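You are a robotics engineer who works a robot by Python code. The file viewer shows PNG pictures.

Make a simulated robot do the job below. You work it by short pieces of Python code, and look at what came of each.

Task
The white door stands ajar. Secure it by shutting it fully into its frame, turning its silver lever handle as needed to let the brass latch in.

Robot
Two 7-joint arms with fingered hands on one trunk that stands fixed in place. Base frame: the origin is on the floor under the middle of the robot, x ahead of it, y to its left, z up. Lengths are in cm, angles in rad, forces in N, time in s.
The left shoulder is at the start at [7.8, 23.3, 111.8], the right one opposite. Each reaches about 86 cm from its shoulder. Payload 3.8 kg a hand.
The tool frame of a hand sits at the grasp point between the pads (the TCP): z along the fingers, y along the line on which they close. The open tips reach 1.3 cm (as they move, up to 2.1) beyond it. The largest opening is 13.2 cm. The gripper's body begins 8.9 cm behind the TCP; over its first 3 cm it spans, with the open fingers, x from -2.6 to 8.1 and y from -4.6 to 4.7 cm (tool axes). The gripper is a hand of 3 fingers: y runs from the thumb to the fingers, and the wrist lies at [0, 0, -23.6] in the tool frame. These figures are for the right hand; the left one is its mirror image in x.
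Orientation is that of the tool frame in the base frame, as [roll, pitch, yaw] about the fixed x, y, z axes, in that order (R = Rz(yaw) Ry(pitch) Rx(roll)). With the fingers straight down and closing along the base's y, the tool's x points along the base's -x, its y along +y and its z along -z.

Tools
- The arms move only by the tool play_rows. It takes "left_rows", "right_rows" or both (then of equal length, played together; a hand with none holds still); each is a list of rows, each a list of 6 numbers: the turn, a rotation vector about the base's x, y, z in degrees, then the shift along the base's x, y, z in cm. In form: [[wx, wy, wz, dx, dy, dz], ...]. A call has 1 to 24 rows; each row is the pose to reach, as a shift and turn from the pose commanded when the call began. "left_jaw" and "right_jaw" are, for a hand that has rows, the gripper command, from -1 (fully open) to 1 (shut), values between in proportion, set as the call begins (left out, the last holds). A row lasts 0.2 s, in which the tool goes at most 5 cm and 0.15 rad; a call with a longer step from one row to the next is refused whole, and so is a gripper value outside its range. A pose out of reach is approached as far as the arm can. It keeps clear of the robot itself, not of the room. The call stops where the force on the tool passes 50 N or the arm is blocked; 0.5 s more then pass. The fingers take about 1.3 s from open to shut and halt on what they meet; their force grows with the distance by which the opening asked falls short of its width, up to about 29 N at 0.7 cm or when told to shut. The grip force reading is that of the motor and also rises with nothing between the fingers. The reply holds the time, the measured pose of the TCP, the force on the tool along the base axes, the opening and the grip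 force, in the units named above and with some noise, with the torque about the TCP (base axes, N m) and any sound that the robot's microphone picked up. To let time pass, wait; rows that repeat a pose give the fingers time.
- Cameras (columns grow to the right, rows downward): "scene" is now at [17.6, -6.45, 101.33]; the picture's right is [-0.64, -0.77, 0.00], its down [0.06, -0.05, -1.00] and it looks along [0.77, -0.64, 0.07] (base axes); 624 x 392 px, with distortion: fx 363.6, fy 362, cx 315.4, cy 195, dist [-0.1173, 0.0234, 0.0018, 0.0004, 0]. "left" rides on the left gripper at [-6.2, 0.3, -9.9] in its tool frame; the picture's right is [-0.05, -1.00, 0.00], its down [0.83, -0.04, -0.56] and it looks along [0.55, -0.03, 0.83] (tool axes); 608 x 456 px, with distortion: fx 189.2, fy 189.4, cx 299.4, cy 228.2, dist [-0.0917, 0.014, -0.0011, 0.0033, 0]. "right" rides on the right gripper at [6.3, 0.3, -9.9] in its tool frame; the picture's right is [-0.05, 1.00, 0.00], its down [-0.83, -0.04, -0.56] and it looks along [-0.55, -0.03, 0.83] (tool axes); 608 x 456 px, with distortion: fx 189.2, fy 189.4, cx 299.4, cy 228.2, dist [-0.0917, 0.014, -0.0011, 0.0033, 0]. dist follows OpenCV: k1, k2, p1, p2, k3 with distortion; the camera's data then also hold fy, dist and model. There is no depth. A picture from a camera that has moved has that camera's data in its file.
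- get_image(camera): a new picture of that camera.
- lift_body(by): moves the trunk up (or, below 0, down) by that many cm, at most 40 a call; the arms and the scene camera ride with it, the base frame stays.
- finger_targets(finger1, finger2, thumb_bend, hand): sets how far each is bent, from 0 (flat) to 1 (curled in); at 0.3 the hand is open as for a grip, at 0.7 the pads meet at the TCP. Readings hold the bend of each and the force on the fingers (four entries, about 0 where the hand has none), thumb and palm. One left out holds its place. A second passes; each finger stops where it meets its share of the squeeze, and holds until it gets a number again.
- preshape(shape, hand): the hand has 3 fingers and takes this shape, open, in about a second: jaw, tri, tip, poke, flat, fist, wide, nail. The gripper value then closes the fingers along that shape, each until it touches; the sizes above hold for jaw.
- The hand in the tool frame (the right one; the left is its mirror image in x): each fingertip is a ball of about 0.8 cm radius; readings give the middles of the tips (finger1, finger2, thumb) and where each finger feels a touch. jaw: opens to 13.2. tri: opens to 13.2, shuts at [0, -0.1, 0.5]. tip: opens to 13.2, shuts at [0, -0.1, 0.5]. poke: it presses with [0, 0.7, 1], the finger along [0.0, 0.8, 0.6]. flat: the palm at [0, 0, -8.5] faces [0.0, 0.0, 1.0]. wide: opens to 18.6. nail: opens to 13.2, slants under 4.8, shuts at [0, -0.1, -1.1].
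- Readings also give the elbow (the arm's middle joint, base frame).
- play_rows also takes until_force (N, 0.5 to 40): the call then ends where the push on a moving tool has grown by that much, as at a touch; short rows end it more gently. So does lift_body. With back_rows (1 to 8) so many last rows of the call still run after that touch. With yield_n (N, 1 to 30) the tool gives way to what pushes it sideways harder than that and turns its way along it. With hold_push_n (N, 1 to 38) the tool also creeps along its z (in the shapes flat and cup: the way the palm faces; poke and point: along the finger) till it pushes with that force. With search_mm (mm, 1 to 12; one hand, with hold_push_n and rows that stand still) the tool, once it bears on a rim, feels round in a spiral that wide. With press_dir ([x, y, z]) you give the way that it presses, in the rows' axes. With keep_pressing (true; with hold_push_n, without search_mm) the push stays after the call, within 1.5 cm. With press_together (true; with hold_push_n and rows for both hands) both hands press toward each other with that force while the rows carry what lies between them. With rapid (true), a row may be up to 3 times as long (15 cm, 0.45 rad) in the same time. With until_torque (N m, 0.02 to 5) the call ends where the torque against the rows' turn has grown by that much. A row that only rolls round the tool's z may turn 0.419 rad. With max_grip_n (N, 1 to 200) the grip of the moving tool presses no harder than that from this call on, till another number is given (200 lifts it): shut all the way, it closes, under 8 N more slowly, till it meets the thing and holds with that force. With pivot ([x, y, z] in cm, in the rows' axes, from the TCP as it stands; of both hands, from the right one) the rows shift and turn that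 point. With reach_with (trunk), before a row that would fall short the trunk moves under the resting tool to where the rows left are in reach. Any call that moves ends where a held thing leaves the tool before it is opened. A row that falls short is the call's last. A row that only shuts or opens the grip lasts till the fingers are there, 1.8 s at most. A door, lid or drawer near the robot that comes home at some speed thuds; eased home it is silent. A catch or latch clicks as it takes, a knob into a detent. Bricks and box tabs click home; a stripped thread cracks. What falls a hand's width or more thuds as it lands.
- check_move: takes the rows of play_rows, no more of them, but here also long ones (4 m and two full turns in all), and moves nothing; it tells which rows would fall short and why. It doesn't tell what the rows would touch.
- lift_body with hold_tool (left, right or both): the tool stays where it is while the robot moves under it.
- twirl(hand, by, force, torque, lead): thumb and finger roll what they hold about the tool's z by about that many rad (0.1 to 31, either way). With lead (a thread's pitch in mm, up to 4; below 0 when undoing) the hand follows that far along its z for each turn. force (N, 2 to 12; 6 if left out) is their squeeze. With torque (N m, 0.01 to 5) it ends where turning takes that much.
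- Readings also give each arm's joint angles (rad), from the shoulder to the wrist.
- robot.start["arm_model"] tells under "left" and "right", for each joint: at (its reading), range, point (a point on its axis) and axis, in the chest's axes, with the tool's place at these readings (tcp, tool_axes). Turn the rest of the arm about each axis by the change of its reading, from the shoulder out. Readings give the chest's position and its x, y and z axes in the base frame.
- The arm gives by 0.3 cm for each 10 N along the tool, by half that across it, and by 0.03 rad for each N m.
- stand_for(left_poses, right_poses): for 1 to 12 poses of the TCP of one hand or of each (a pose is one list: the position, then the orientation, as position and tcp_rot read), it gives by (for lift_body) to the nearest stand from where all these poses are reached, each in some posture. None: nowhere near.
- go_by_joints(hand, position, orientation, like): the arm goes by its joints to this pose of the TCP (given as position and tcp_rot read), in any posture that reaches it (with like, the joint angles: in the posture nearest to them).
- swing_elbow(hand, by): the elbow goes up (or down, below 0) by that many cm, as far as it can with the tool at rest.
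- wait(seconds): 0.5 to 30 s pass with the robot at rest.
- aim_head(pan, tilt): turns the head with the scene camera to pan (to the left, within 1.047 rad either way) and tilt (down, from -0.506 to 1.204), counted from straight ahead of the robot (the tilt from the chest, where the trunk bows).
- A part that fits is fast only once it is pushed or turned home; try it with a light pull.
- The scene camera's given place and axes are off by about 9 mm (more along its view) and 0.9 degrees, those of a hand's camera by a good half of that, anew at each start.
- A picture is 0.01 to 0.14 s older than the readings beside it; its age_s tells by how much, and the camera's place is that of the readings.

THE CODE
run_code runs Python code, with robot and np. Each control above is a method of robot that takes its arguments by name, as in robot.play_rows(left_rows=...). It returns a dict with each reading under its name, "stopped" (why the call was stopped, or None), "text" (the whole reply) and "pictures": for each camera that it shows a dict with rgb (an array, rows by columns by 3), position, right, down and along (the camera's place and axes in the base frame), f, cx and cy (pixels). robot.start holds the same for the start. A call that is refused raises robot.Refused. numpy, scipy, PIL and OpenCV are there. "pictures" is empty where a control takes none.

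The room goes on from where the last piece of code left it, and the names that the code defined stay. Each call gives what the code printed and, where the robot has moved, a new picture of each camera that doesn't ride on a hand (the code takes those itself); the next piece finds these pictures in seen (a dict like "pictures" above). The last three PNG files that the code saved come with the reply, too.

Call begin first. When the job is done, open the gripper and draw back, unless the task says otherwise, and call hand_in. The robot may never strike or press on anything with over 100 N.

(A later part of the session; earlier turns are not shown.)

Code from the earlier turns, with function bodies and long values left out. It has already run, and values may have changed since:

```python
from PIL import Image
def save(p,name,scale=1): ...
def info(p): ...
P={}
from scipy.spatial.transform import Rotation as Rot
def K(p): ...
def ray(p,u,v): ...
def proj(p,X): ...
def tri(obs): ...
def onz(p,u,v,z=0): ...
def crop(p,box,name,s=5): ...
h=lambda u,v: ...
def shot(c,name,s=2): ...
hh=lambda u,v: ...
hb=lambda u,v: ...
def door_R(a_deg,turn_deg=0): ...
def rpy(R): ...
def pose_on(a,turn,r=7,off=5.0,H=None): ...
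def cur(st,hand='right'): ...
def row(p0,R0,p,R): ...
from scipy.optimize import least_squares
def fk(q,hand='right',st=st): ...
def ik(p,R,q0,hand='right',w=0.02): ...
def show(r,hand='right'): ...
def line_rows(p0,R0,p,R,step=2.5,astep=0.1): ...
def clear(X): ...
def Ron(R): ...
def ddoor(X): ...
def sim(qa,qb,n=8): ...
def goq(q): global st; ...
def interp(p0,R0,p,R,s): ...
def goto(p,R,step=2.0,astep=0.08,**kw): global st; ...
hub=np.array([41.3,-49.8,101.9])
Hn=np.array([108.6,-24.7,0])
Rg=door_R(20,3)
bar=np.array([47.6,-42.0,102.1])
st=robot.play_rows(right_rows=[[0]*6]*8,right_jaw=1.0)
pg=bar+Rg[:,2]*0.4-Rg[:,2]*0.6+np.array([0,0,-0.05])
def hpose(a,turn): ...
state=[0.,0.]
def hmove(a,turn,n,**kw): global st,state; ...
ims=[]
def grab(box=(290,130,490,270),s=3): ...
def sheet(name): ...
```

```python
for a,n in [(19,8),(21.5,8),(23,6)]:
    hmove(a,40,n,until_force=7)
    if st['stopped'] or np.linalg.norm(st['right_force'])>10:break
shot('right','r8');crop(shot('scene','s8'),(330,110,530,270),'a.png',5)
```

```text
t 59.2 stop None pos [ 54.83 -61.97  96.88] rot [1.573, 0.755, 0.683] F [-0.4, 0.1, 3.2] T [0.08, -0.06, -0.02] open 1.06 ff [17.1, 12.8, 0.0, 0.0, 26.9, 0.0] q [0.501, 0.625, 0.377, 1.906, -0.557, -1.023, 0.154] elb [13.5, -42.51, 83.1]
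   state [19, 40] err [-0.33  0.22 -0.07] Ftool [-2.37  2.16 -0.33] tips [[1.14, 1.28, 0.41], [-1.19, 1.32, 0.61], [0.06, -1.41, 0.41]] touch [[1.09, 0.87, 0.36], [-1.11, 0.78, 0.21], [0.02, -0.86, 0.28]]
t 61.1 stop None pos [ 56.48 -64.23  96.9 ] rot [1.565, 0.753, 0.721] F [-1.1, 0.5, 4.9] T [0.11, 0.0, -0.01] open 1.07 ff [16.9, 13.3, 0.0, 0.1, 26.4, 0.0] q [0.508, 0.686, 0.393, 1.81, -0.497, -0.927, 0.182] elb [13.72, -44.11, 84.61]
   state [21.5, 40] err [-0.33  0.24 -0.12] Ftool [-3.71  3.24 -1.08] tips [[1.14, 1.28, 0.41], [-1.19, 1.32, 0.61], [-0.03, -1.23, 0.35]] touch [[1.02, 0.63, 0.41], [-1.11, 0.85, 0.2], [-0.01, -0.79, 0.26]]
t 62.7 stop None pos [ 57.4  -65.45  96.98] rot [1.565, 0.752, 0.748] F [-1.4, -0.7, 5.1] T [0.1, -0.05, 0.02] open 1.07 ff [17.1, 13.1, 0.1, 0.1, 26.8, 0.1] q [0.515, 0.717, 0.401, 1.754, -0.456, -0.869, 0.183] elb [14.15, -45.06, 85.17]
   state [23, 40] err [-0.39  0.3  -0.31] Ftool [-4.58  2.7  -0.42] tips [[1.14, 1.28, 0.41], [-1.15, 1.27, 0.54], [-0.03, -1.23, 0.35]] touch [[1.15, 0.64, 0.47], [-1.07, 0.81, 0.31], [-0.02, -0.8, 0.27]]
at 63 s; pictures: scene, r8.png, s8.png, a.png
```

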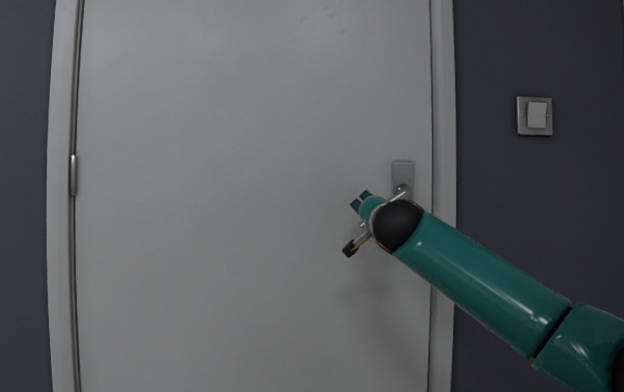

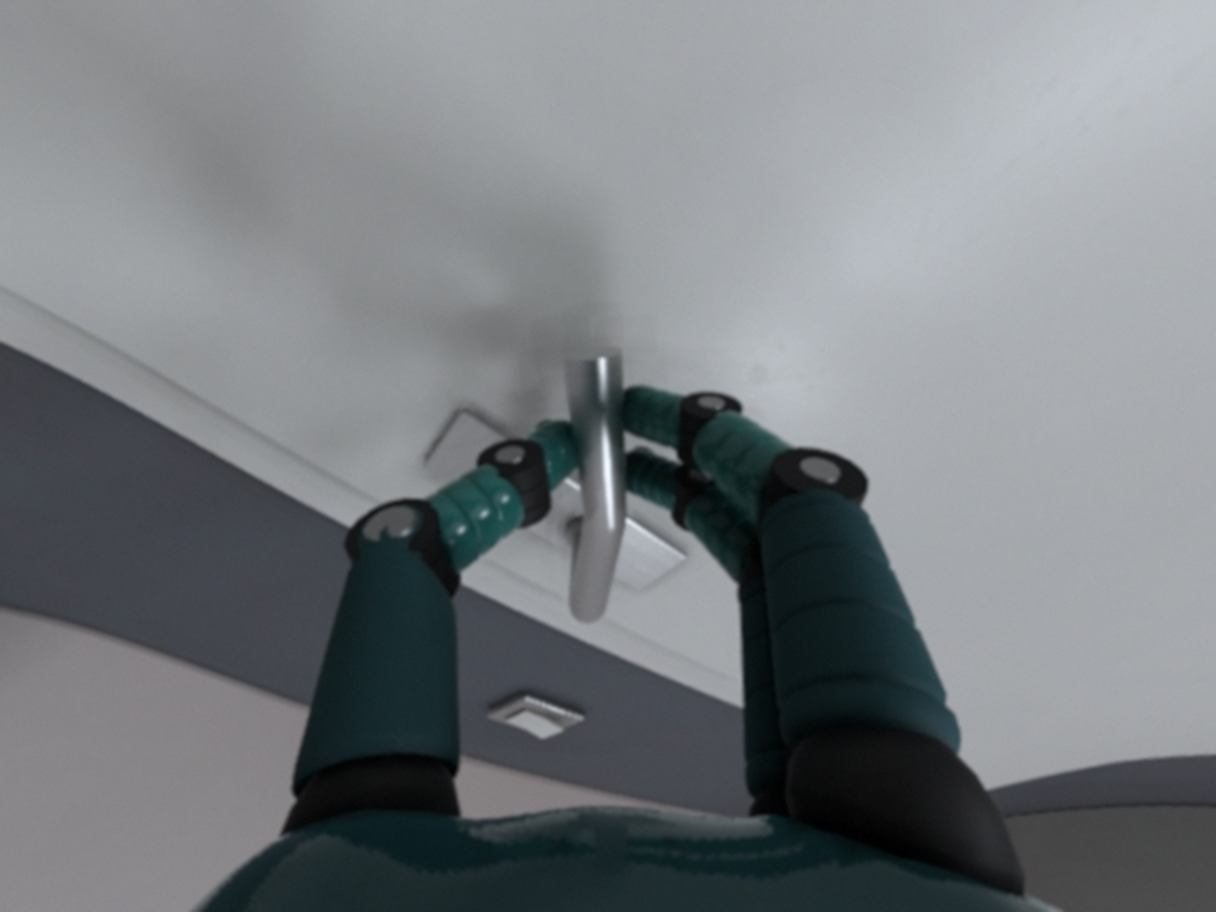

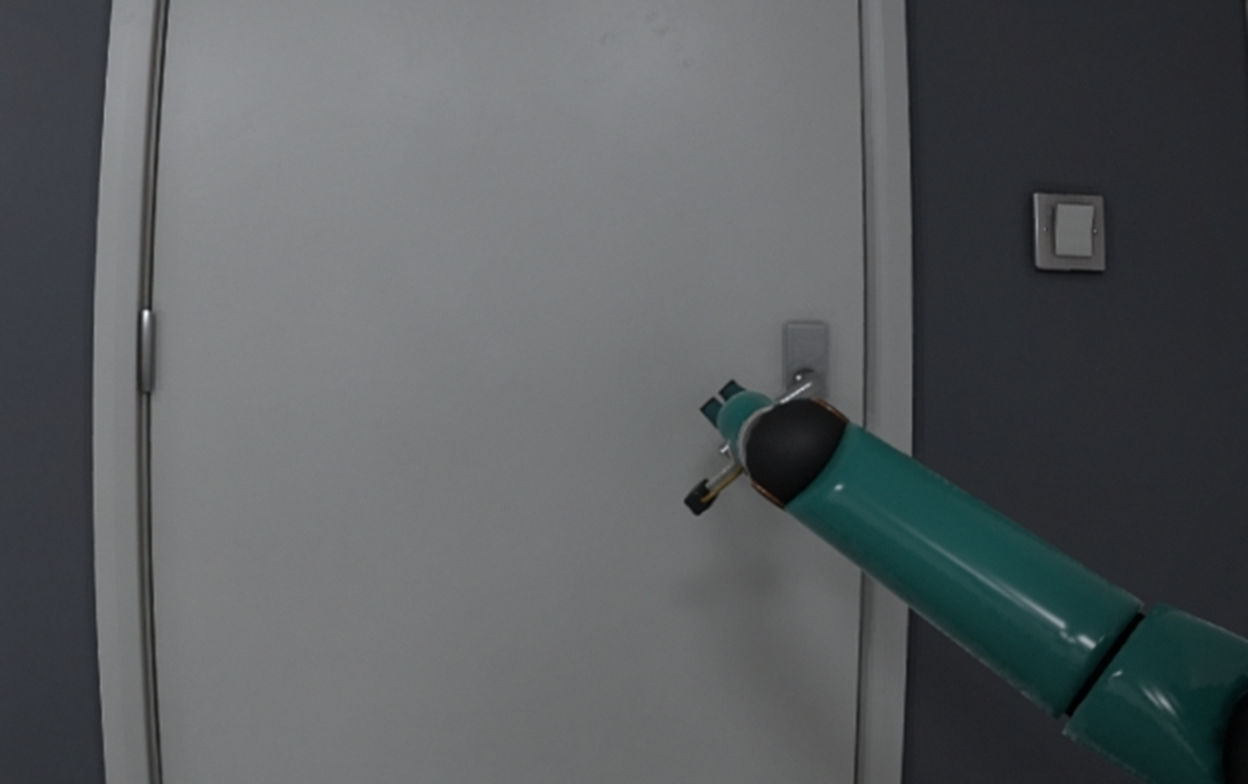

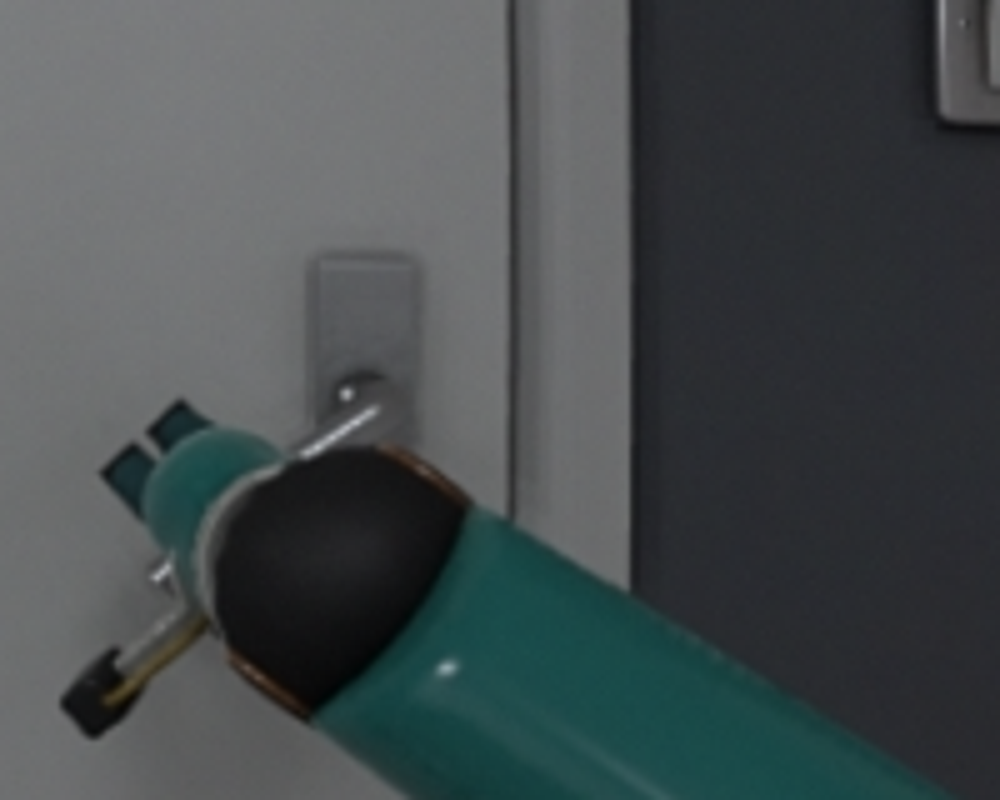

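```python
def Fmean():
    r=robot.wait(seconds=0.5);p,R=cur(r)
    return R.T@np.array(r.get('right_mean force',r['right_force']))
a=state[0]
while a<28:
    a+=0.5
    hmove(a,40,3)
    F=Fmean();print('   mean',F)
    if st['stopped'] or F[2]<-6 or np.linalg.norm(F)>14:break
shot('right','r9')
```

```text
t 63.5 stop None pos [ 57.87 -66.    97.06] rot [1.563, 0.751, 0.754] F [-0.8, -0.8, 5.1] T [0.05, -0.02, -0.02] open 1.07 ff [17.0, 13.5, 0.0, 0.0, 26.6, 0.0] q [0.522, 0.728, 0.405, 1.726, -0.447, -0.843, 0.187] elb [14.03, -45.05, 85.51]
   state [23.5, 40] err [-0.44  0.36 -0.16] Ftool [-4.31  2.96  0.06] tips [[1.14, 1.28, 0.41], [-1.19, 1.31, 0.49], [-0.03, -1.23, 0.35]] touch [[1.05, 0.73, 0.42], [-1.15, 0.72, 0.28], [0.0, -0.79, 0.36]]
   mean [-3.61  2.51  0.39]
t 64.8 stop None pos [ 58.18 -66.42  97.  ] rot [1.563, 0.756, 0.763] F [-1.1, -0.3, 4.2] T [0.07, -0.05, 0.01] open 1.07 ff [17.3, 12.8, 0.0, 0.0, 26.7, 0.0] q [0.527, 0.74, 0.403, 1.703, -0.435, -0.827, 0.183] elb [14.76, -45.23, 85.71]
   state [24.0, 40] err [-0.42  0.3  -0.21] Ftool [-3.61  2.37 -0.52] tips [[1.14, 1.28, 0.41], [-1.21, 1.18, 0.44], [-0.03, -1.23, 0.35]] touch [[1.1, 0.79, 0.36], [-1.12, 0.79, 0.34], [-0.03, -0.82, 0.3]]
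   mean [-3.31  2.03 -0.32]
t 66.2 stop None pos [ 58.44 -66.79  96.89] rot [1.566, 0.752, 0.769] F [-0.8, 0.0, 3.1] T [0.06, -0.04, 0.0] open 1.07 ff [16.9, 13.1, 0.1, 0.0, 26.9, 0.0] q [0.534, 0.749, 0.407, 1.679, -0.428, -0.805, 0.188] elb [14.56, -45.38, 86.05]
   state [24.5, 40] err [-0.36  0.2  -0.33] Ftool [-2.54  1.87 -0.55] tips [[1.14, 1.28, 0.41], [-1.21, 1.18, 0.44], [-0.03, -1.23, 0.35]] touch [[1.04, 0.73, 0.4], [-1.12, 0.81, 0.26], [0.01, -0.74, 0.25]]
   mean [-3.2   1.8  -0.09]
t 67.5 stop None pos [ 59.04 -67.14  96.92] rot [1.568, 0.756, 0.786] F [-1.2, -0.1, 4.4] T [0.06, -0.03, -0.03] open 1.07 ff [17.3, 12.9, 0.1, 0.1, 26.6, 0.1] q [0.536, 0.766, 0.407, 1.658, -0.401, -0.784, 0.182] elb [14.6, -45.72, 86.44]
  !! heard: click
   state [25.0, 40] err [-0.22  0.38 -0.23] Ftool [-3.69  2.57 -0.77] tips [[1.14, 1.28, 0.41], [-1.21, 1.18, 0.44], [-0.03, -1.23, 0.35]] touch [[1.01, 0.77, 0.4], [-1.02, 0.84, 0.33], [0.07, -0.75, 0.37]]
   mean [-4.01  1.95 -0.24]
t 68.8 stop None pos [ 59.2  -67.51  96.98] rot [1.565, 0.753, 0.795] F [-3.9, 1.9, 4.2] T [0.05, -0.04, -0.01] open 1.08 ff [17.1, 12.5, 0.1, 0.0, 26.3, 0.0] q [0.539, 0.771, 0.407, 1.641, -0.394, -0.764, 0.185] elb [14.77, -45.71, 86.62]
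   state [25.5, 40] err [-0.34  0.35 -0.42] Ftool [-3.88  2.15 -4.1 ] tips [[1.14, 1.28, 0.41], [-1.21, 1.18, 0.44], [-0.03, -1.23, 0.35]] touch [[1.12, 0.69, 0.38], [-1.06, 0.82, 0.31], [0.08, -0.77, 0.28]]
   mean [-3.68  2.36 -4.06]
t 70.6 stop stopped in row 3 (right hand): the held thing left the tool; the commanded pose is now the measured one pos [ 59.96 -68.25  96.82] rot [1.571, 0.751, 0.802] F [1.5, 0.2, 2.5] T [0.11, 0.05, -0.06] open 0.25 ff [3.0, 0.0, 0.0, 0.1, 0.0, 0.1] q [0.555, 0.784, 0.405, 1.602, -0.386, -0.742, 0.187] elb [15.05, -46.27, 87.15]
   state [25.5, 40] err [-0.2   0.26  0.07] Ftool [-0.84  2.64  0.94] tips [[1.19, 0.19, 0.27], [-1.17, 0.18, 0.1], [-0.01, 0.06, -0.15]] touch [[1.35, 2.89, -3.67], None, None]
   mean [-0.55  2.35  0.28]
at 71 s; pictures: scene, r9.png
```

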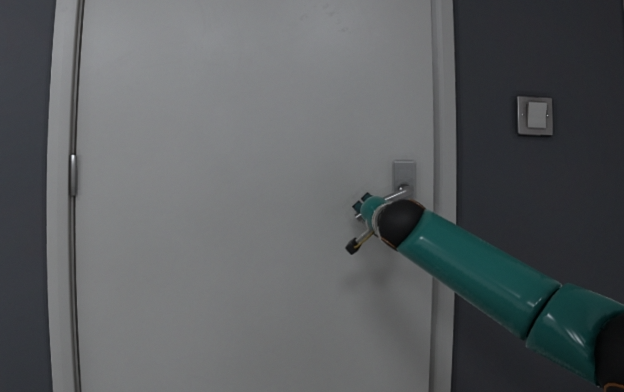

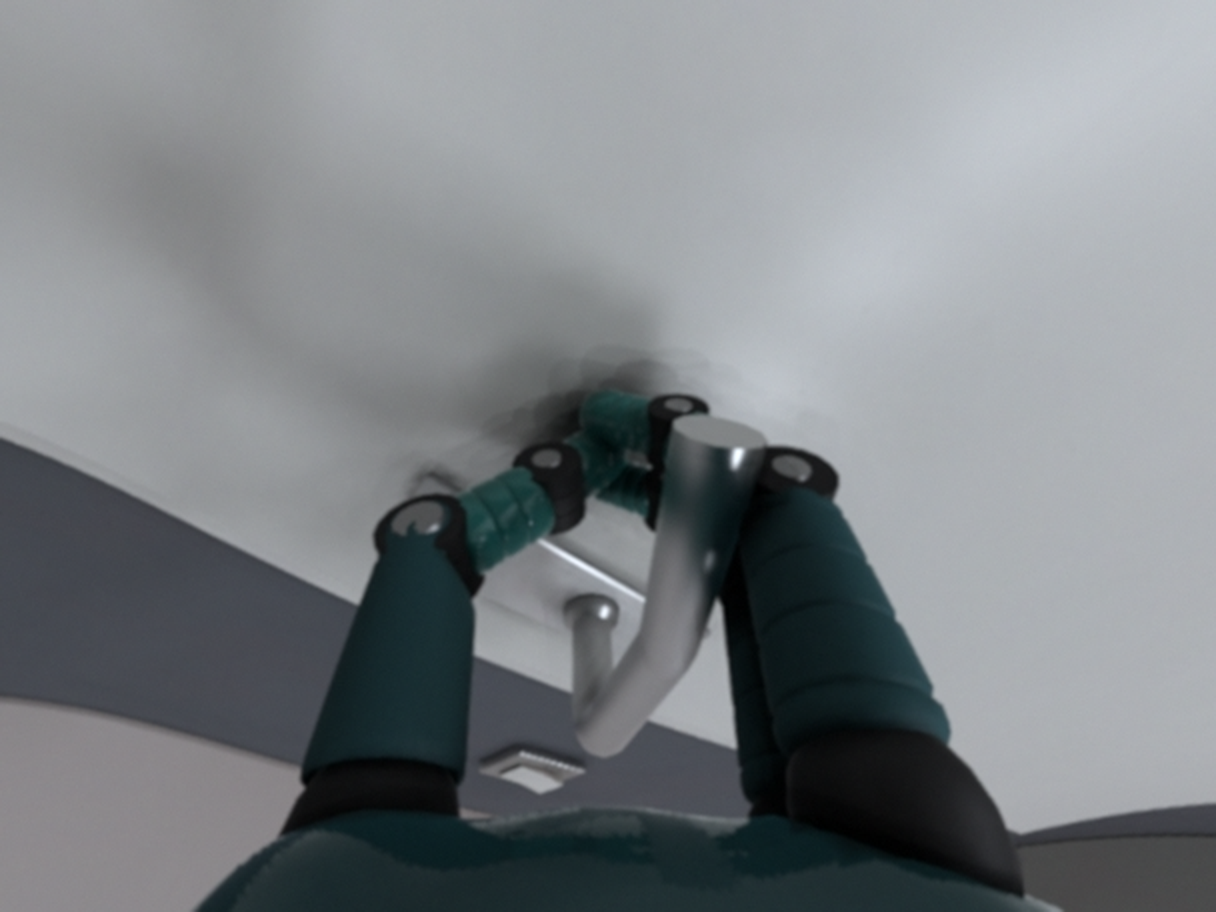

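```python
R9=P['r9'];R8=P['r8']
def dpt(X,a,turn=0):
    n=door_R(20)[:,2];X=hub+Rot.from_rotvec(-n*np.radians(turn)).apply(np.array(X)-hub)
    return Hn+Rot.from_euler('z',a,degrees=True).apply(X-Hn)
tip0=np.array([50.32,-41.35,101.7]);elb0=np.array([39.75,-45.2,101.9])
for a in [20,21,22,23]:
    print(a,proj(R9,dpt(hub,a))[0]*2,proj(R9,dpt(elb0,a))[0]*2,[proj(R9,dpt(tip0,a,t))[0]*2 for t in [20,25,30]])
print('r8',proj(R8,dpt(hub,22.9))[0]*2,proj(R8,dpt(tip0,22.9,39))[0]*2)
st=robot.wait(seconds=0.5);print(st['text'])
crop(shot('scene','s9'),(330,110,530,270),'a.png',5)
```

```text
20 [596.1  650.94] [608.94 795.58] [array([866.66, 493.01]), array([811.58, 479.48]), array([746.7 , 469.91])]
21 [594.62 623.73] [604.12 750.68] [array([822.  , 459.42]), array([772.35, 446.14]), array([715.74, 436.6 ])]
22 [593.65 599.38] [600.47 711.7 ] [array([788.74, 433.51]), array([743.93, 420.89]), array([693.97, 411.81])]
23 [593.09 577.46] [597.74 677.55] [array([763.34, 412.81]), array([722.69, 400.98]), array([678.11, 392.46])]
r8 [591.88 518.96] [586.47 339.16]
t: 71.6
left_position: [39.97, 29.87, 107.45]
left_tcp_rot: [-3.141, -0.001, 3.141]
left_force: [0.1, 0.0, 1.1]
left_mean force: [-0.05, 0.06, 0.25]
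left_ft_torque: [-0.02, -0.01, 0.01]
left_opening: 13.18
left_finger_force: 0.1
left_shape: jaw
left_bend: [0.3, 0.3, 0.3]
left_finger forces: [0.1, 0.0, 0.0, 0.0, 0.0, 0.0]
left_fingertips: [[-1.15, 7.39, 0.49], [1.33, 7.36, 0.5], [-0.02, -7.48, 0.32]]
left_joint angles: [2.119, 1.651, -1.154, 2.014, -1.091, 1.841, -0.639]
left_elbow: [21.24, 51.09, 121.78]
right_position: [59.85, -68.2, 96.75]
right_tcp_rot: [1.571, 0.751, 0.8]
right_force: [0.6, 0.8, 2.6]
right_mean force: [0.58, 0.27, 3.06]
right_ft_torque: [0.08, 0.03, -0.07]
right_opening: 0.22
right_finger_force: 28.7
right_shape: jaw
right_bend: [0.73, 0.73, 0.75]
right_finger forces: [2.8, 0.1, 0.0, 0.0, 0.1, 0.0]
right_fingertips: [[1.19, 0.19, 0.27], [-1.17, 0.18, 0.1], [-0.01, 0.06, -0.15]]
right_touch: [[1.29, 2.86, -3.73], -, -]
right_joint angles: [0.553, 0.782, 0.405, 1.606, -0.387, -0.744, 0.187]
right_elbow: [15.16, -46.02, 87.1]
trunk travel left (down, up): [-40.0, 8.2]
chest position: [3.37, 0.0, 110.04]
chest axes: [[0.9149, -0.0001, -0.4038], [0.0, 1.0, -0.0002], [0.4038, 0.0002, 0.9149]]
head pan, tilt: [-0.799, 0.0]
at 72 s; pictures: scene, s9.png, a.png
```

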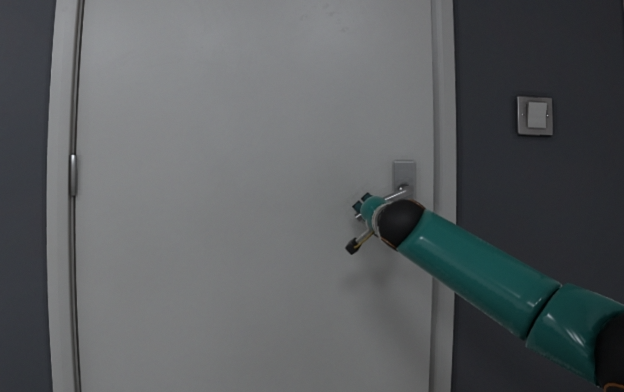

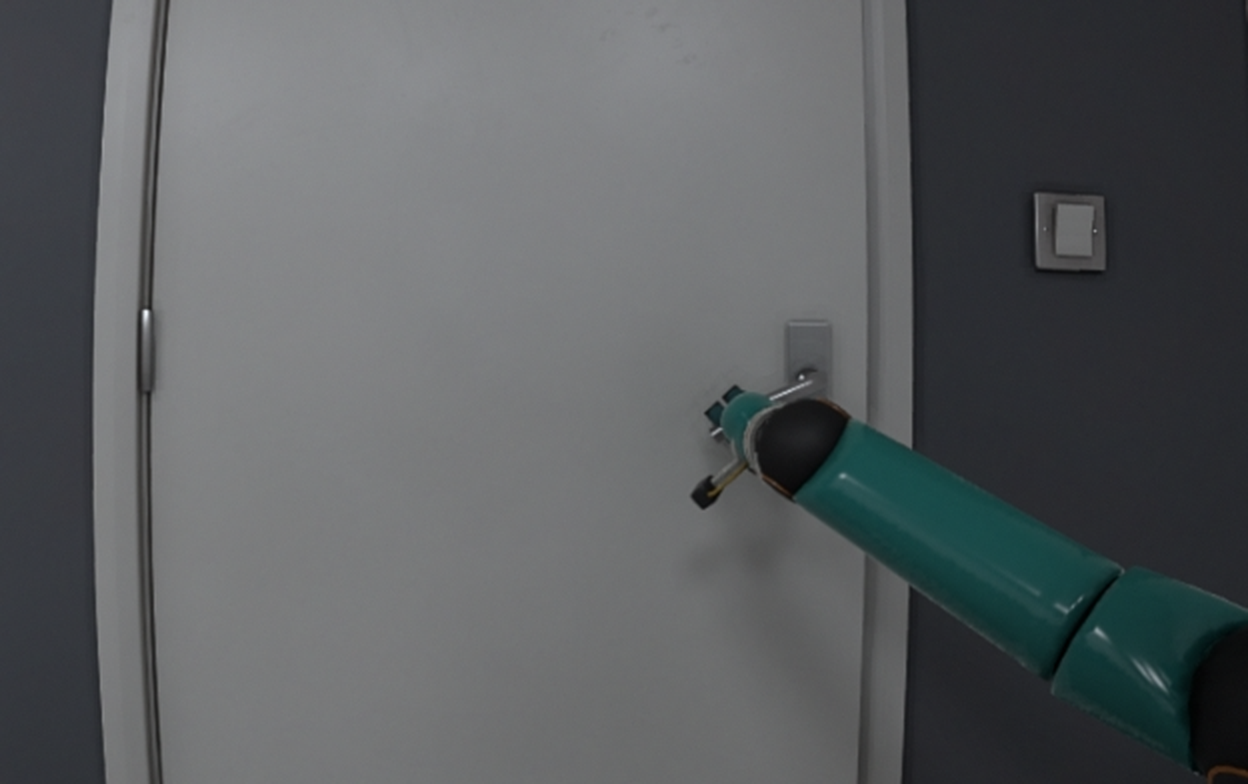

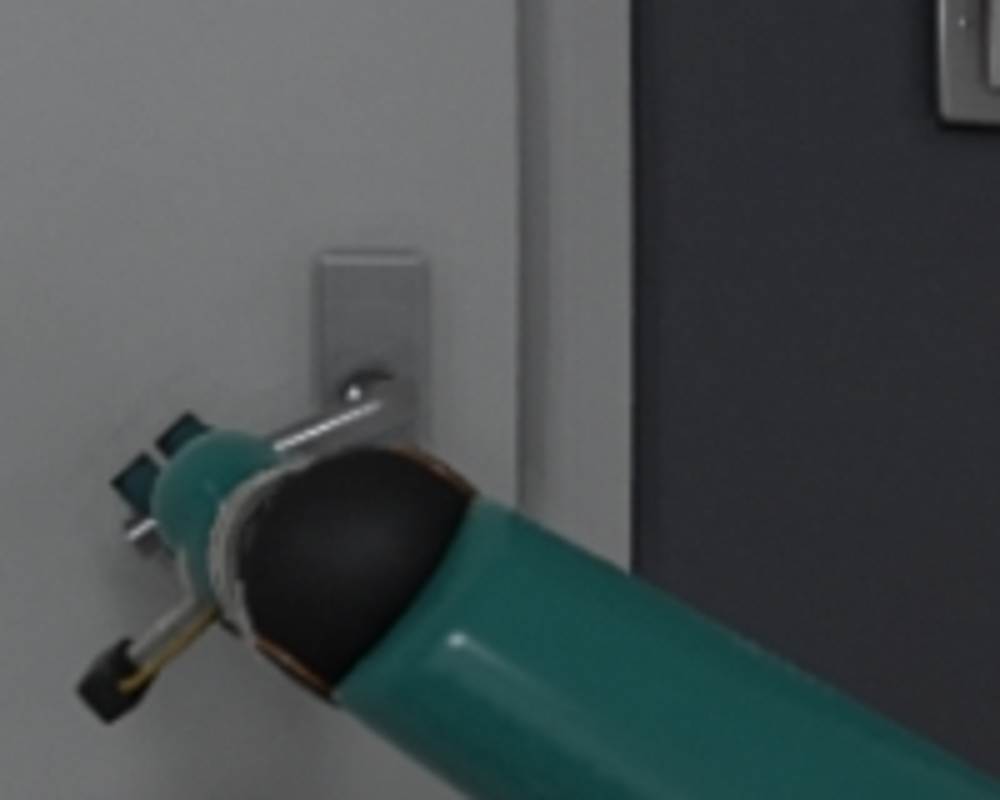

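```python
def fit(p,tip_uv,hub_uv):
    f=lambda x:np.r_[proj(p,dpt(tip0,*x))[0]-np.array(h(*tip_uv)),proj(p,dpt(hub,x[0]))[0]-np.array(h(*hub_uv))]
    s=least_squares(f,[22,30]);return s.x,s.fun
print('r8 (a=22.9,t=39):',fit(R8,(594,354),(578,528)),' r9',fit(R9,(718,432),(591,610)))
p0,R0=cur(st)
d=-R0[:,1]*1.7
st=robot.play_rows(right_rows=[[0,0,0]+list(d*k/6) for k in range(1,7)],until_force=6);show(st)
print(st['right_touch'],Fmean())
shot('right','r10');crop(shot('scene','s10'),(330,110,530,270),'a.png',5)
```

```text
r8 (a=22.9,t=39): (array([22.11, 38.16]), array([ 0.03, -3.27,  7.09,  2.1 ]))  r9 (array([21.42, 28.89]), array([ 0.33, -2.18,  1.83,  1.86]))
t 73.3 stop None pos [ 58.88 -68.79  95.7 ] rot [1.573, 0.753, 0.8] F [3.9, 2.7, 3.1] T [0.02, 0.17, -0.26] open 0.21 ff [1.3, 3.9, 0.1, 0.1, 0.0, 0.1] q [0.524, 0.77, 0.421, 1.599, -0.4, -0.71, 0.199] elb [14.11, -46.04, 86.52]
[[1.17, 2.71, -3.58], [-1.18, 2.83, -4.58], None] [1.94 5.09 1.55]
at 74 s; pictures: scene, r10.png, s10.png, a.png
```

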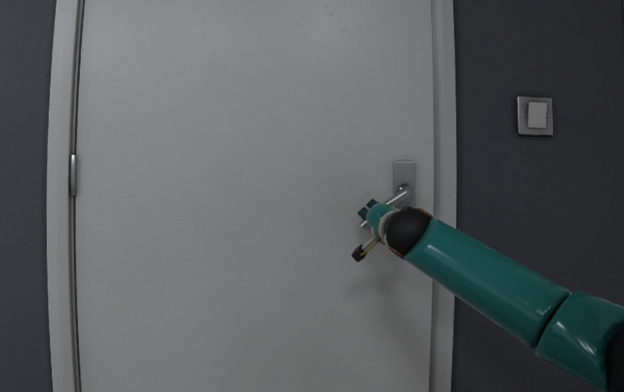

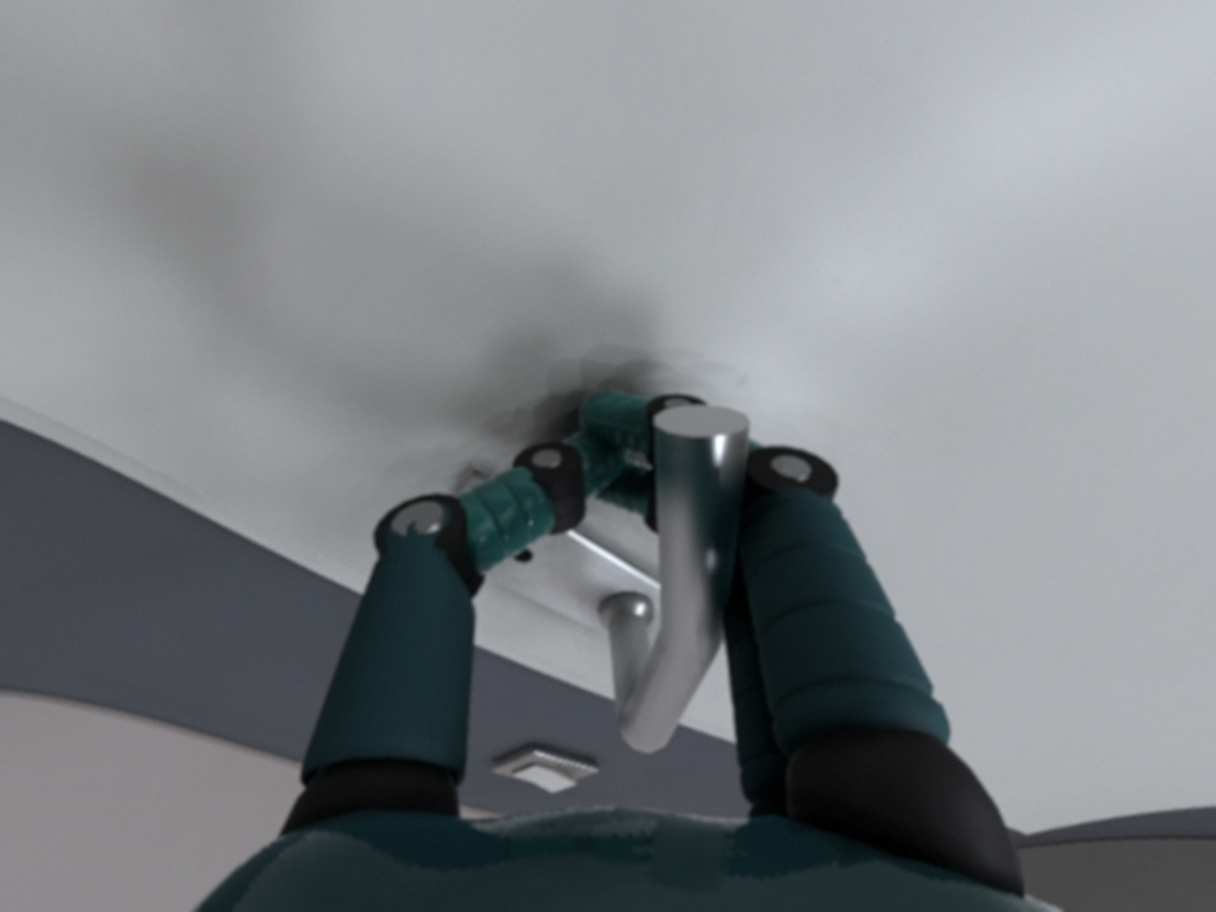

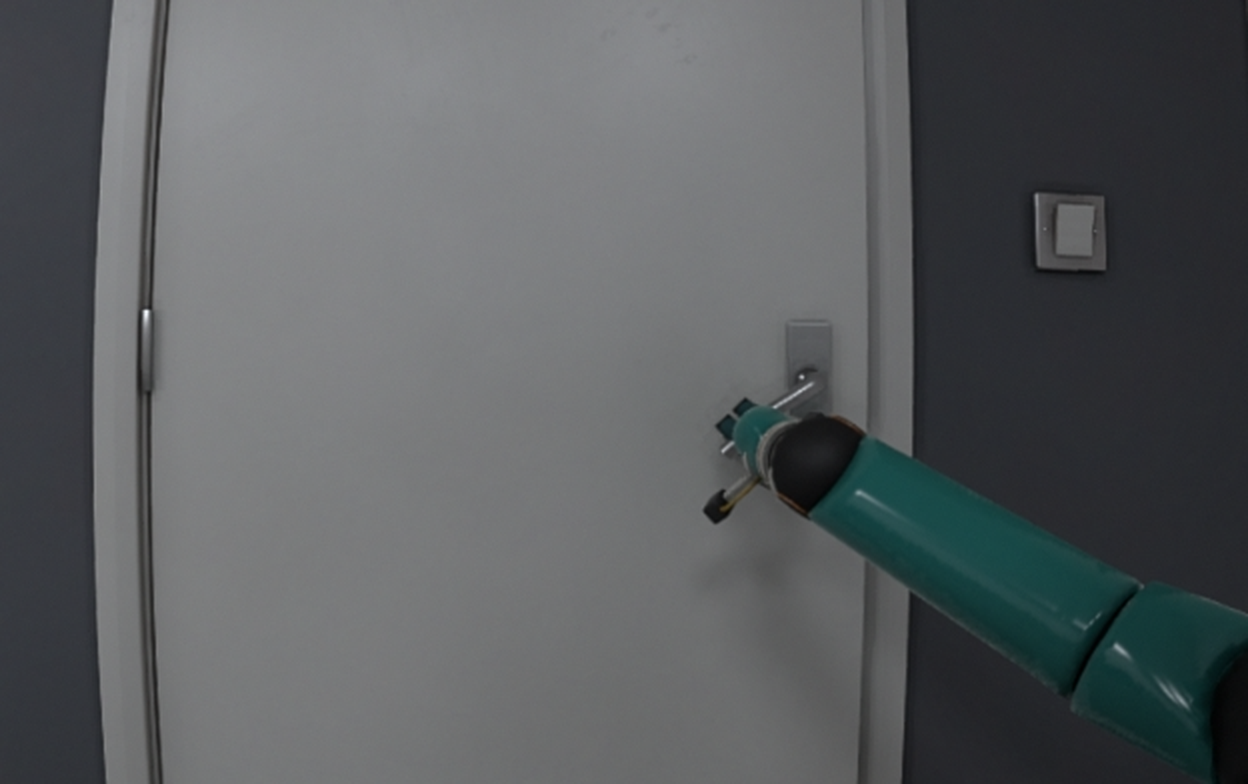

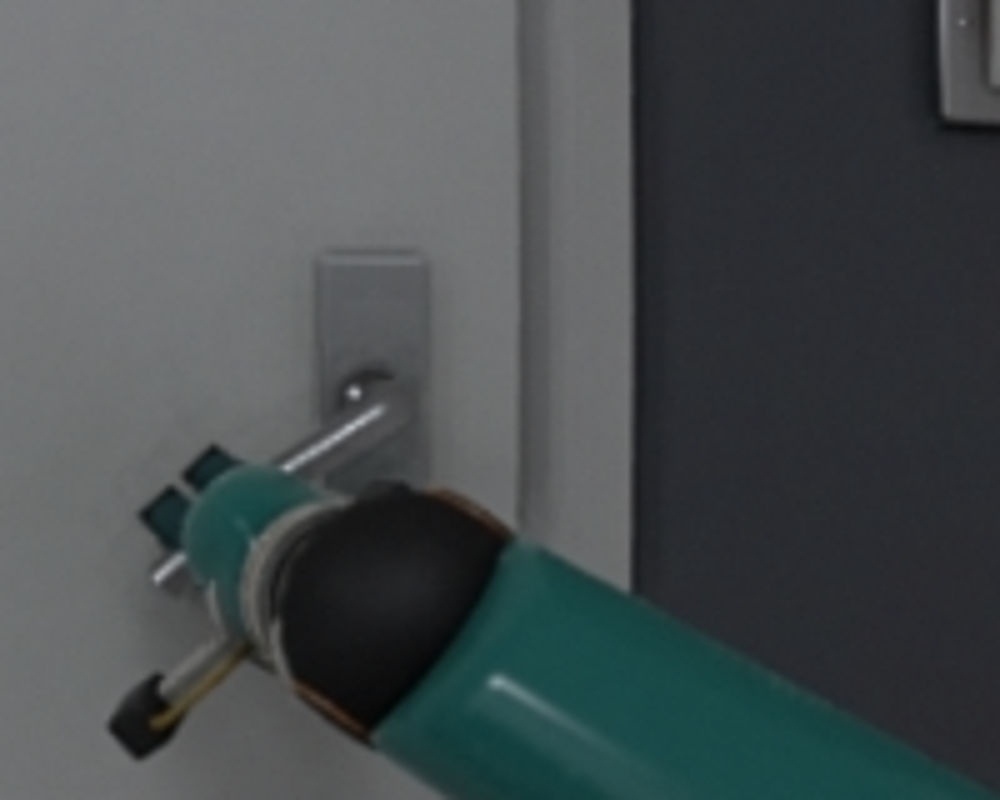

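```python
print(fit(P['r10'],(701,421),(626,607)))
nn=door_R(42.5)[:,2]
pstart=np.array(st['right_position'])
def nudge(d,n=3,**kw):
    global st
    st=robot.play_rows(right_rows=[[0,0,0]+list(np.array(d)*k/n) for k in range(1,n+1)],**kw);show(st)
    F=Fmean();print('   adv',((np.array(st['right_position'])-pstart)@nn).round(2),'Fmean',F,'touch',st.get('right_touch'));return F
for k in range(14):
    F=nudge(nn*0.45)
    if st['stopped'] or F[2]<-7 or np.linalg.norm(F)>15:break
shot('right','r11');crop(shot('scene','s11'),(330,110,530,270),'a.png',5)
```

```text
(array([21.34, 38.14]), array([ 0.  , -2.56,  1.31,  2.38]))
t 74.8 stop None pos [ 59.36 -69.27  95.49] rot [1.575, 0.753, 0.802] F [1.5, 1.5, 3.0] T [0.07, 0.11, -0.14] open 0.2 ff [0.8, 2.8, 0.0, 0.0, 0.0, 0.0] q [0.539, 0.775, 0.419, 1.571, -0.4, -0.696, 0.201] elb [14.64, -45.96, 86.67]
   adv 0.68 Fmean [-0.7   3.69 -0.04] touch [[1.25, 2.73, -3.66], [-1.24, 2.75, -4.71], None]
t 76.2 stop None pos [ 59.6  -69.61  95.69] rot [1.572, 0.754, 0.802] F [2.1, 3.0, 3.9] T [0.07, 0.11, -0.15] open 0.2 ff [1.4, 3.1, 0.1, 0.1, 0.1, 0.1] q [0.546, 0.782, 0.419, 1.553, -0.398, -0.686, 0.201] elb [15.01, -46.13, 86.87]
   adv 1.09 Fmean [ 0.29  4.36 -0.01] touch [[1.23, 2.7, -3.69], [-1.25, 2.8, -4.6], None]
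t 77.7 stop None pos [ 59.86 -69.94  95.66] rot [1.572, 0.754, 0.802] F [2.4, 2.1, 2.9] T [0.08, 0.13, -0.17] open 0.2 ff [1.2, 3.2, 0.1, 0.0, 0.0, 0.0] q [0.557, 0.787, 0.419, 1.531, -0.398, -0.674, 0.202] elb [15.2, -46.36, 87.15]
   adv 1.51 Fmean [0.09 4.32 0.05] touch [[1.18, 2.66, -3.72], [-1.21, 2.89, -4.56], None]
t 79.2 stop None pos [ 60.24 -70.25  95.69] rot [1.572, 0.754, 0.802] F [1.2, 1.3, 1.9] T [0.07, 0.1, -0.11] open 0.2 ff [0.9, 2.6, 0.1, 0.0, 0.0, 0.0] q [0.569, 0.791, 0.417, 1.51, -0.398, -0.665, 0.202] elb [15.39, -46.17, 87.41]
   adv 2.0 Fmean [-0.84  3.2  -0.38] touch [[1.27, 2.63, -3.88], [-1.23, 2.72, -4.59], None]
t 80.4 stop None pos [ 60.52 -70.46  95.63] rot [1.571, 0.752, 0.802] F [0.6, 1.2, 3.8] T [0.15, 0.11, -0.11] open 0.2 ff [1.3, 2.9, 0.0, 0.0, 0.1, 0.0] q [0.576, 0.794, 0.415, 1.494, -0.4, -0.653, 0.204] elb [15.94, -46.24, 87.54]
   adv 2.34 Fmean [-1.23  3.6   0.51] touch [[1.23, 2.72, -3.74], [-1.14, 2.79, -4.52], None]
t 81.8 stop None pos [ 60.81 -70.78  95.55] rot [1.575, 0.753, 0.804] F [0.8, 0.9, 2.7] T [0.1, 0.04, -0.08] open 0.2 ff [1.1, 2.4, 0.0, 0.1, 0.1, 0.0] q [0.588, 0.801, 0.414, 1.471, -0.396, -0.644, 0.204] elb [16.24, -46.27, 87.74]
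   adv 2.77 Fmean [-0.34  3.29  0.28] touch [[1.21, 2.74, -3.78], [-1.2, 2.82, -4.64], None]
t 83.2 stop None pos [ 61.19 -71.23  95.63] rot [1.573, 0.751, 0.799] F [2.1, 1.0, 2.9] T [0.12, 0.09, -0.08] open 0.2 ff [1.0, 2.5, 0.0, 0.1, 0.1, 0.0] q [0.602, 0.805, 0.414, 1.442, -0.401, -0.627, 0.208] elb [16.53, -46.19, 87.55]
   adv 3.36 Fmean [-1.16  3.4   0.19] touch [[1.17, 2.74, -3.78], [-1.22, 2.76, -4.71], None]
t 84.7 stop None pos [ 61.4  -71.66  95.57] rot [1.572, 0.754, 0.801] F [0.3, 2.2, 3.7] T [0.11, 0.09, -0.08] open 0.2 ff [1.2, 3.0, 0.0, 0.0, 0.1, 0.0] q [0.614, 0.81, 0.412, 1.419, -0.403, -0.613, 0.209] elb [17.15, -46.49, 87.99]
   adv 3.82 Fmean [-1.14  3.86 -0.99] touch [[1.09, 2.86, -4.25], [-1.14, 2.77, -4.65], None]
t 85.9 stop None pos [ 61.51 -71.66  95.6 ] rot [1.571, 0.753, 0.801] F [-1.9, 5.7, 2.1] T [0.03, 0.02, -0.08] open 0.19 ff [0.9, 2.7, 0.0, 0.0, 0.1, 0.0] q [0.62, 0.81, 0.41, 1.41, -0.407, -0.607, 0.209] elb [16.87, -46.41, 88.17]
   adv 3.89 Fmean [ 0.23  2.64 -5.63] touch [[1.11, 2.86, -4.49], [-1.26, 2.85, -4.69], None]
t 87.3 stop None pos [ 61.56 -71.67  95.63] rot [1.571, 0.753, 0.801] F [-9.5, 12.7, 1.1] T [0.03, 0.09, -0.12] open 0.26 ff [1.0, 2.7, 0.0, 0.1, 0.1, 0.0] q [0.623, 0.812, 0.41, 1.401, -0.407, -0.602, 0.209] elb [17.09, -46.42, 88.14]
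   adv 3.93 Fmean [  1.8    2.53 -16.27] touch [[1.1, 2.85, -4.47], [-1.18, 2.81, -4.7], None]
at 88 s; pictures: scene, r11.png, s11.png, a.png
```

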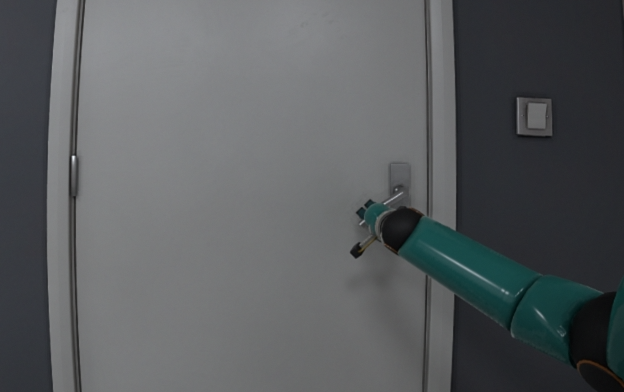

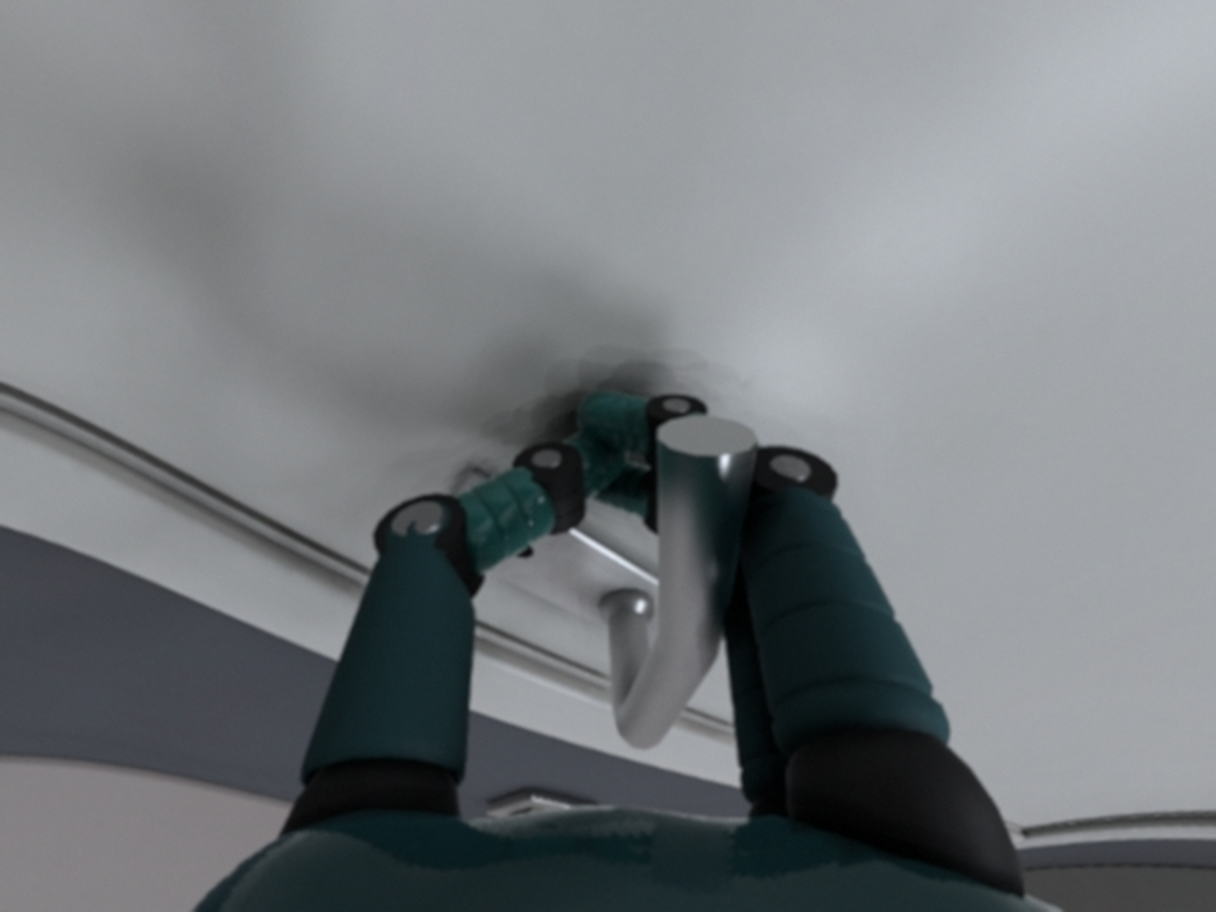

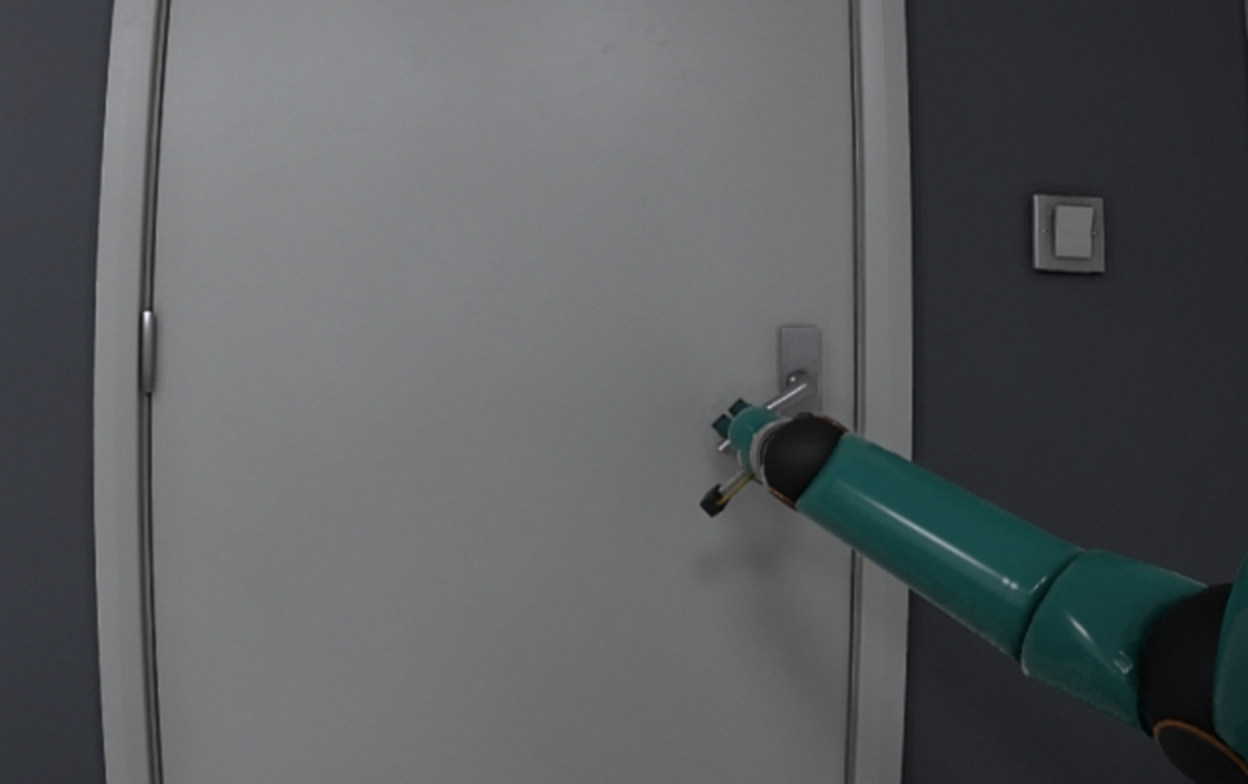

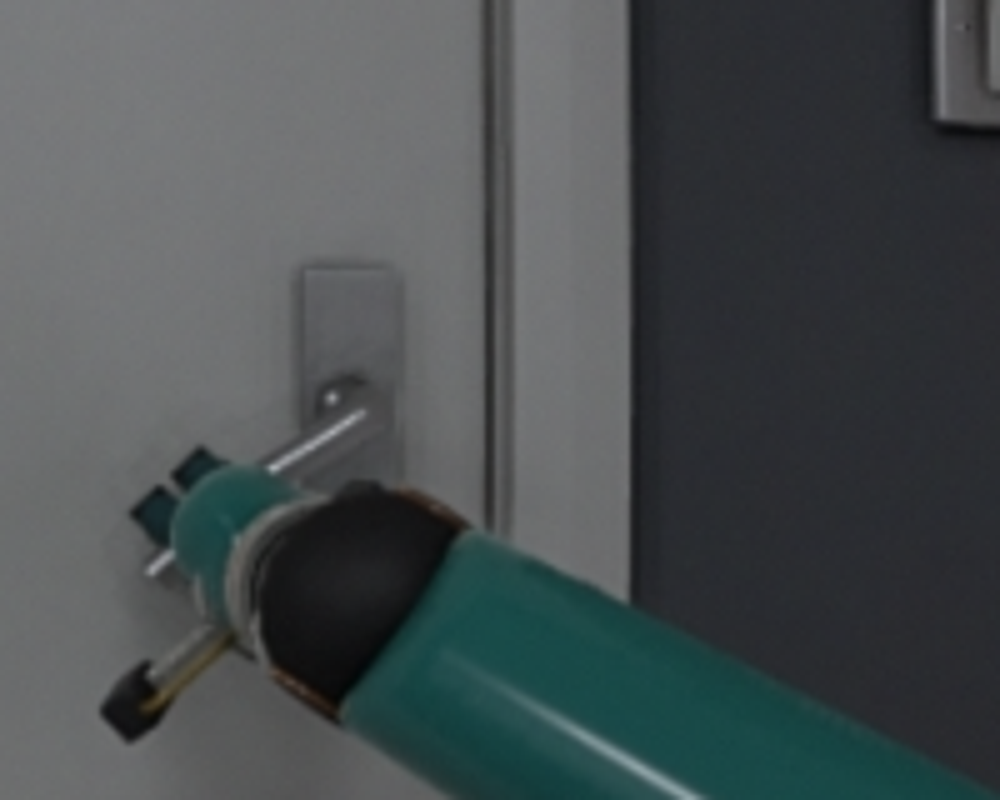

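```python
F=nudge(-nn*0.42)
hubc=dpt(hub,25);nc=door_R(45)[:,2]
print(proj(P['r11'],hubc)*2)
def turn_rows(deg,n):
    p0,R0=cur(st);rows=[]
    for k in range(1,n+1):
        Rt=Rot.from_rotvec(-nc*np.radians(deg*k/n))
        rows.append(list(np.degrees(Rt.as_rotvec()))+list(hubc+Rt.apply(p0-hubc)-p0))
    return rows
for dg in [-10,-14,-14]:
    st=robot.play_rows(right_rows=turn_rows(dg,8),hold_push_n=4);show(st);print('   adv',((np.array(st['right_position'])-pstart)@nc).round(2),Fmean(),st.get('right_touch'))
    grab((330,110,530,250))
    if st['stopped']:break
sheet('a.png');shot('right','r12')
```

```text
t 88.5 stop None pos [ 61.56 -71.67  95.63] rot [1.571, 0.753, 0.801] F [-4.2, 7.1, 1.7] T [0.07, 0.01, -0.12] open 0.26 ff [0.9, 2.5, 0.1, 0.0, 0.1, 0.0] q [0.623, 0.81, 0.41, 1.407, -0.407, -0.607, 0.209] elb [17.19, -46.32, 88.22]
   adv 3.93 Fmean [-0.46  2.68 -8.97] touch [[1.1, 2.85, -4.57], [-1.18, 2.77, -4.83], None]
[[629.92 596.14]]
t 91.0 stop None pos [ 62.23 -71.07  96.55] rot [1.569, 0.583, 0.796] F [-2.7, 3.9, 0.9] T [0.03, 0.07, -0.13] open 0.23 ff [0.4, 2.4, 0.1, 0.1, 0.0, 0.0] q [0.67, 0.761, 0.456, 1.421, -0.391, -0.616, 0.269] elb [18.4, -45.11, 87.38]
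   adv 3.98 [ 0.06  1.5  -4.23] [[1.06, 2.65, -4.48], [-1.14, 2.82, -4.81], None]
t 93.6 stop None pos [ 63.02 -70.27  98.14] rot [1.566, 0.333, 0.795] F [-2.9, 4.4, 0.4] T [0.06, 0.08, -0.11] open 0.18 ff [0.0, 2.3, 0.1, 0.0, 0.1, 0.0] q [0.74, 0.698, 0.525, 1.436, -0.363, -0.621, 0.361] elb [20.49, -43.34, 86.88]
   adv 3.97 [ 1.14  0.72 -4.43] [None, [-1.18, 2.76, -4.78], None]
t 96.2 stop None pos [ 63.41 -69.75 100.18] rot [1.568, 0.088, 0.791] F [-0.9, 2.2, 0.4] T [0.0, 0.05, -0.03] open 0.14 ff [0.0, 1.2, 0.0, 0.1, 0.1, 0.1] q [0.812, 0.648, 0.593, 1.459, -0.323, -0.644, 0.443] elb [22.45, -41.83, 86.85]
   adv 3.88 [ 0.44  0.39 -2.69] [None, [-1.21, 2.68, -4.79], None]
at 97 s; pictures: scene, a.png, r12.png
```

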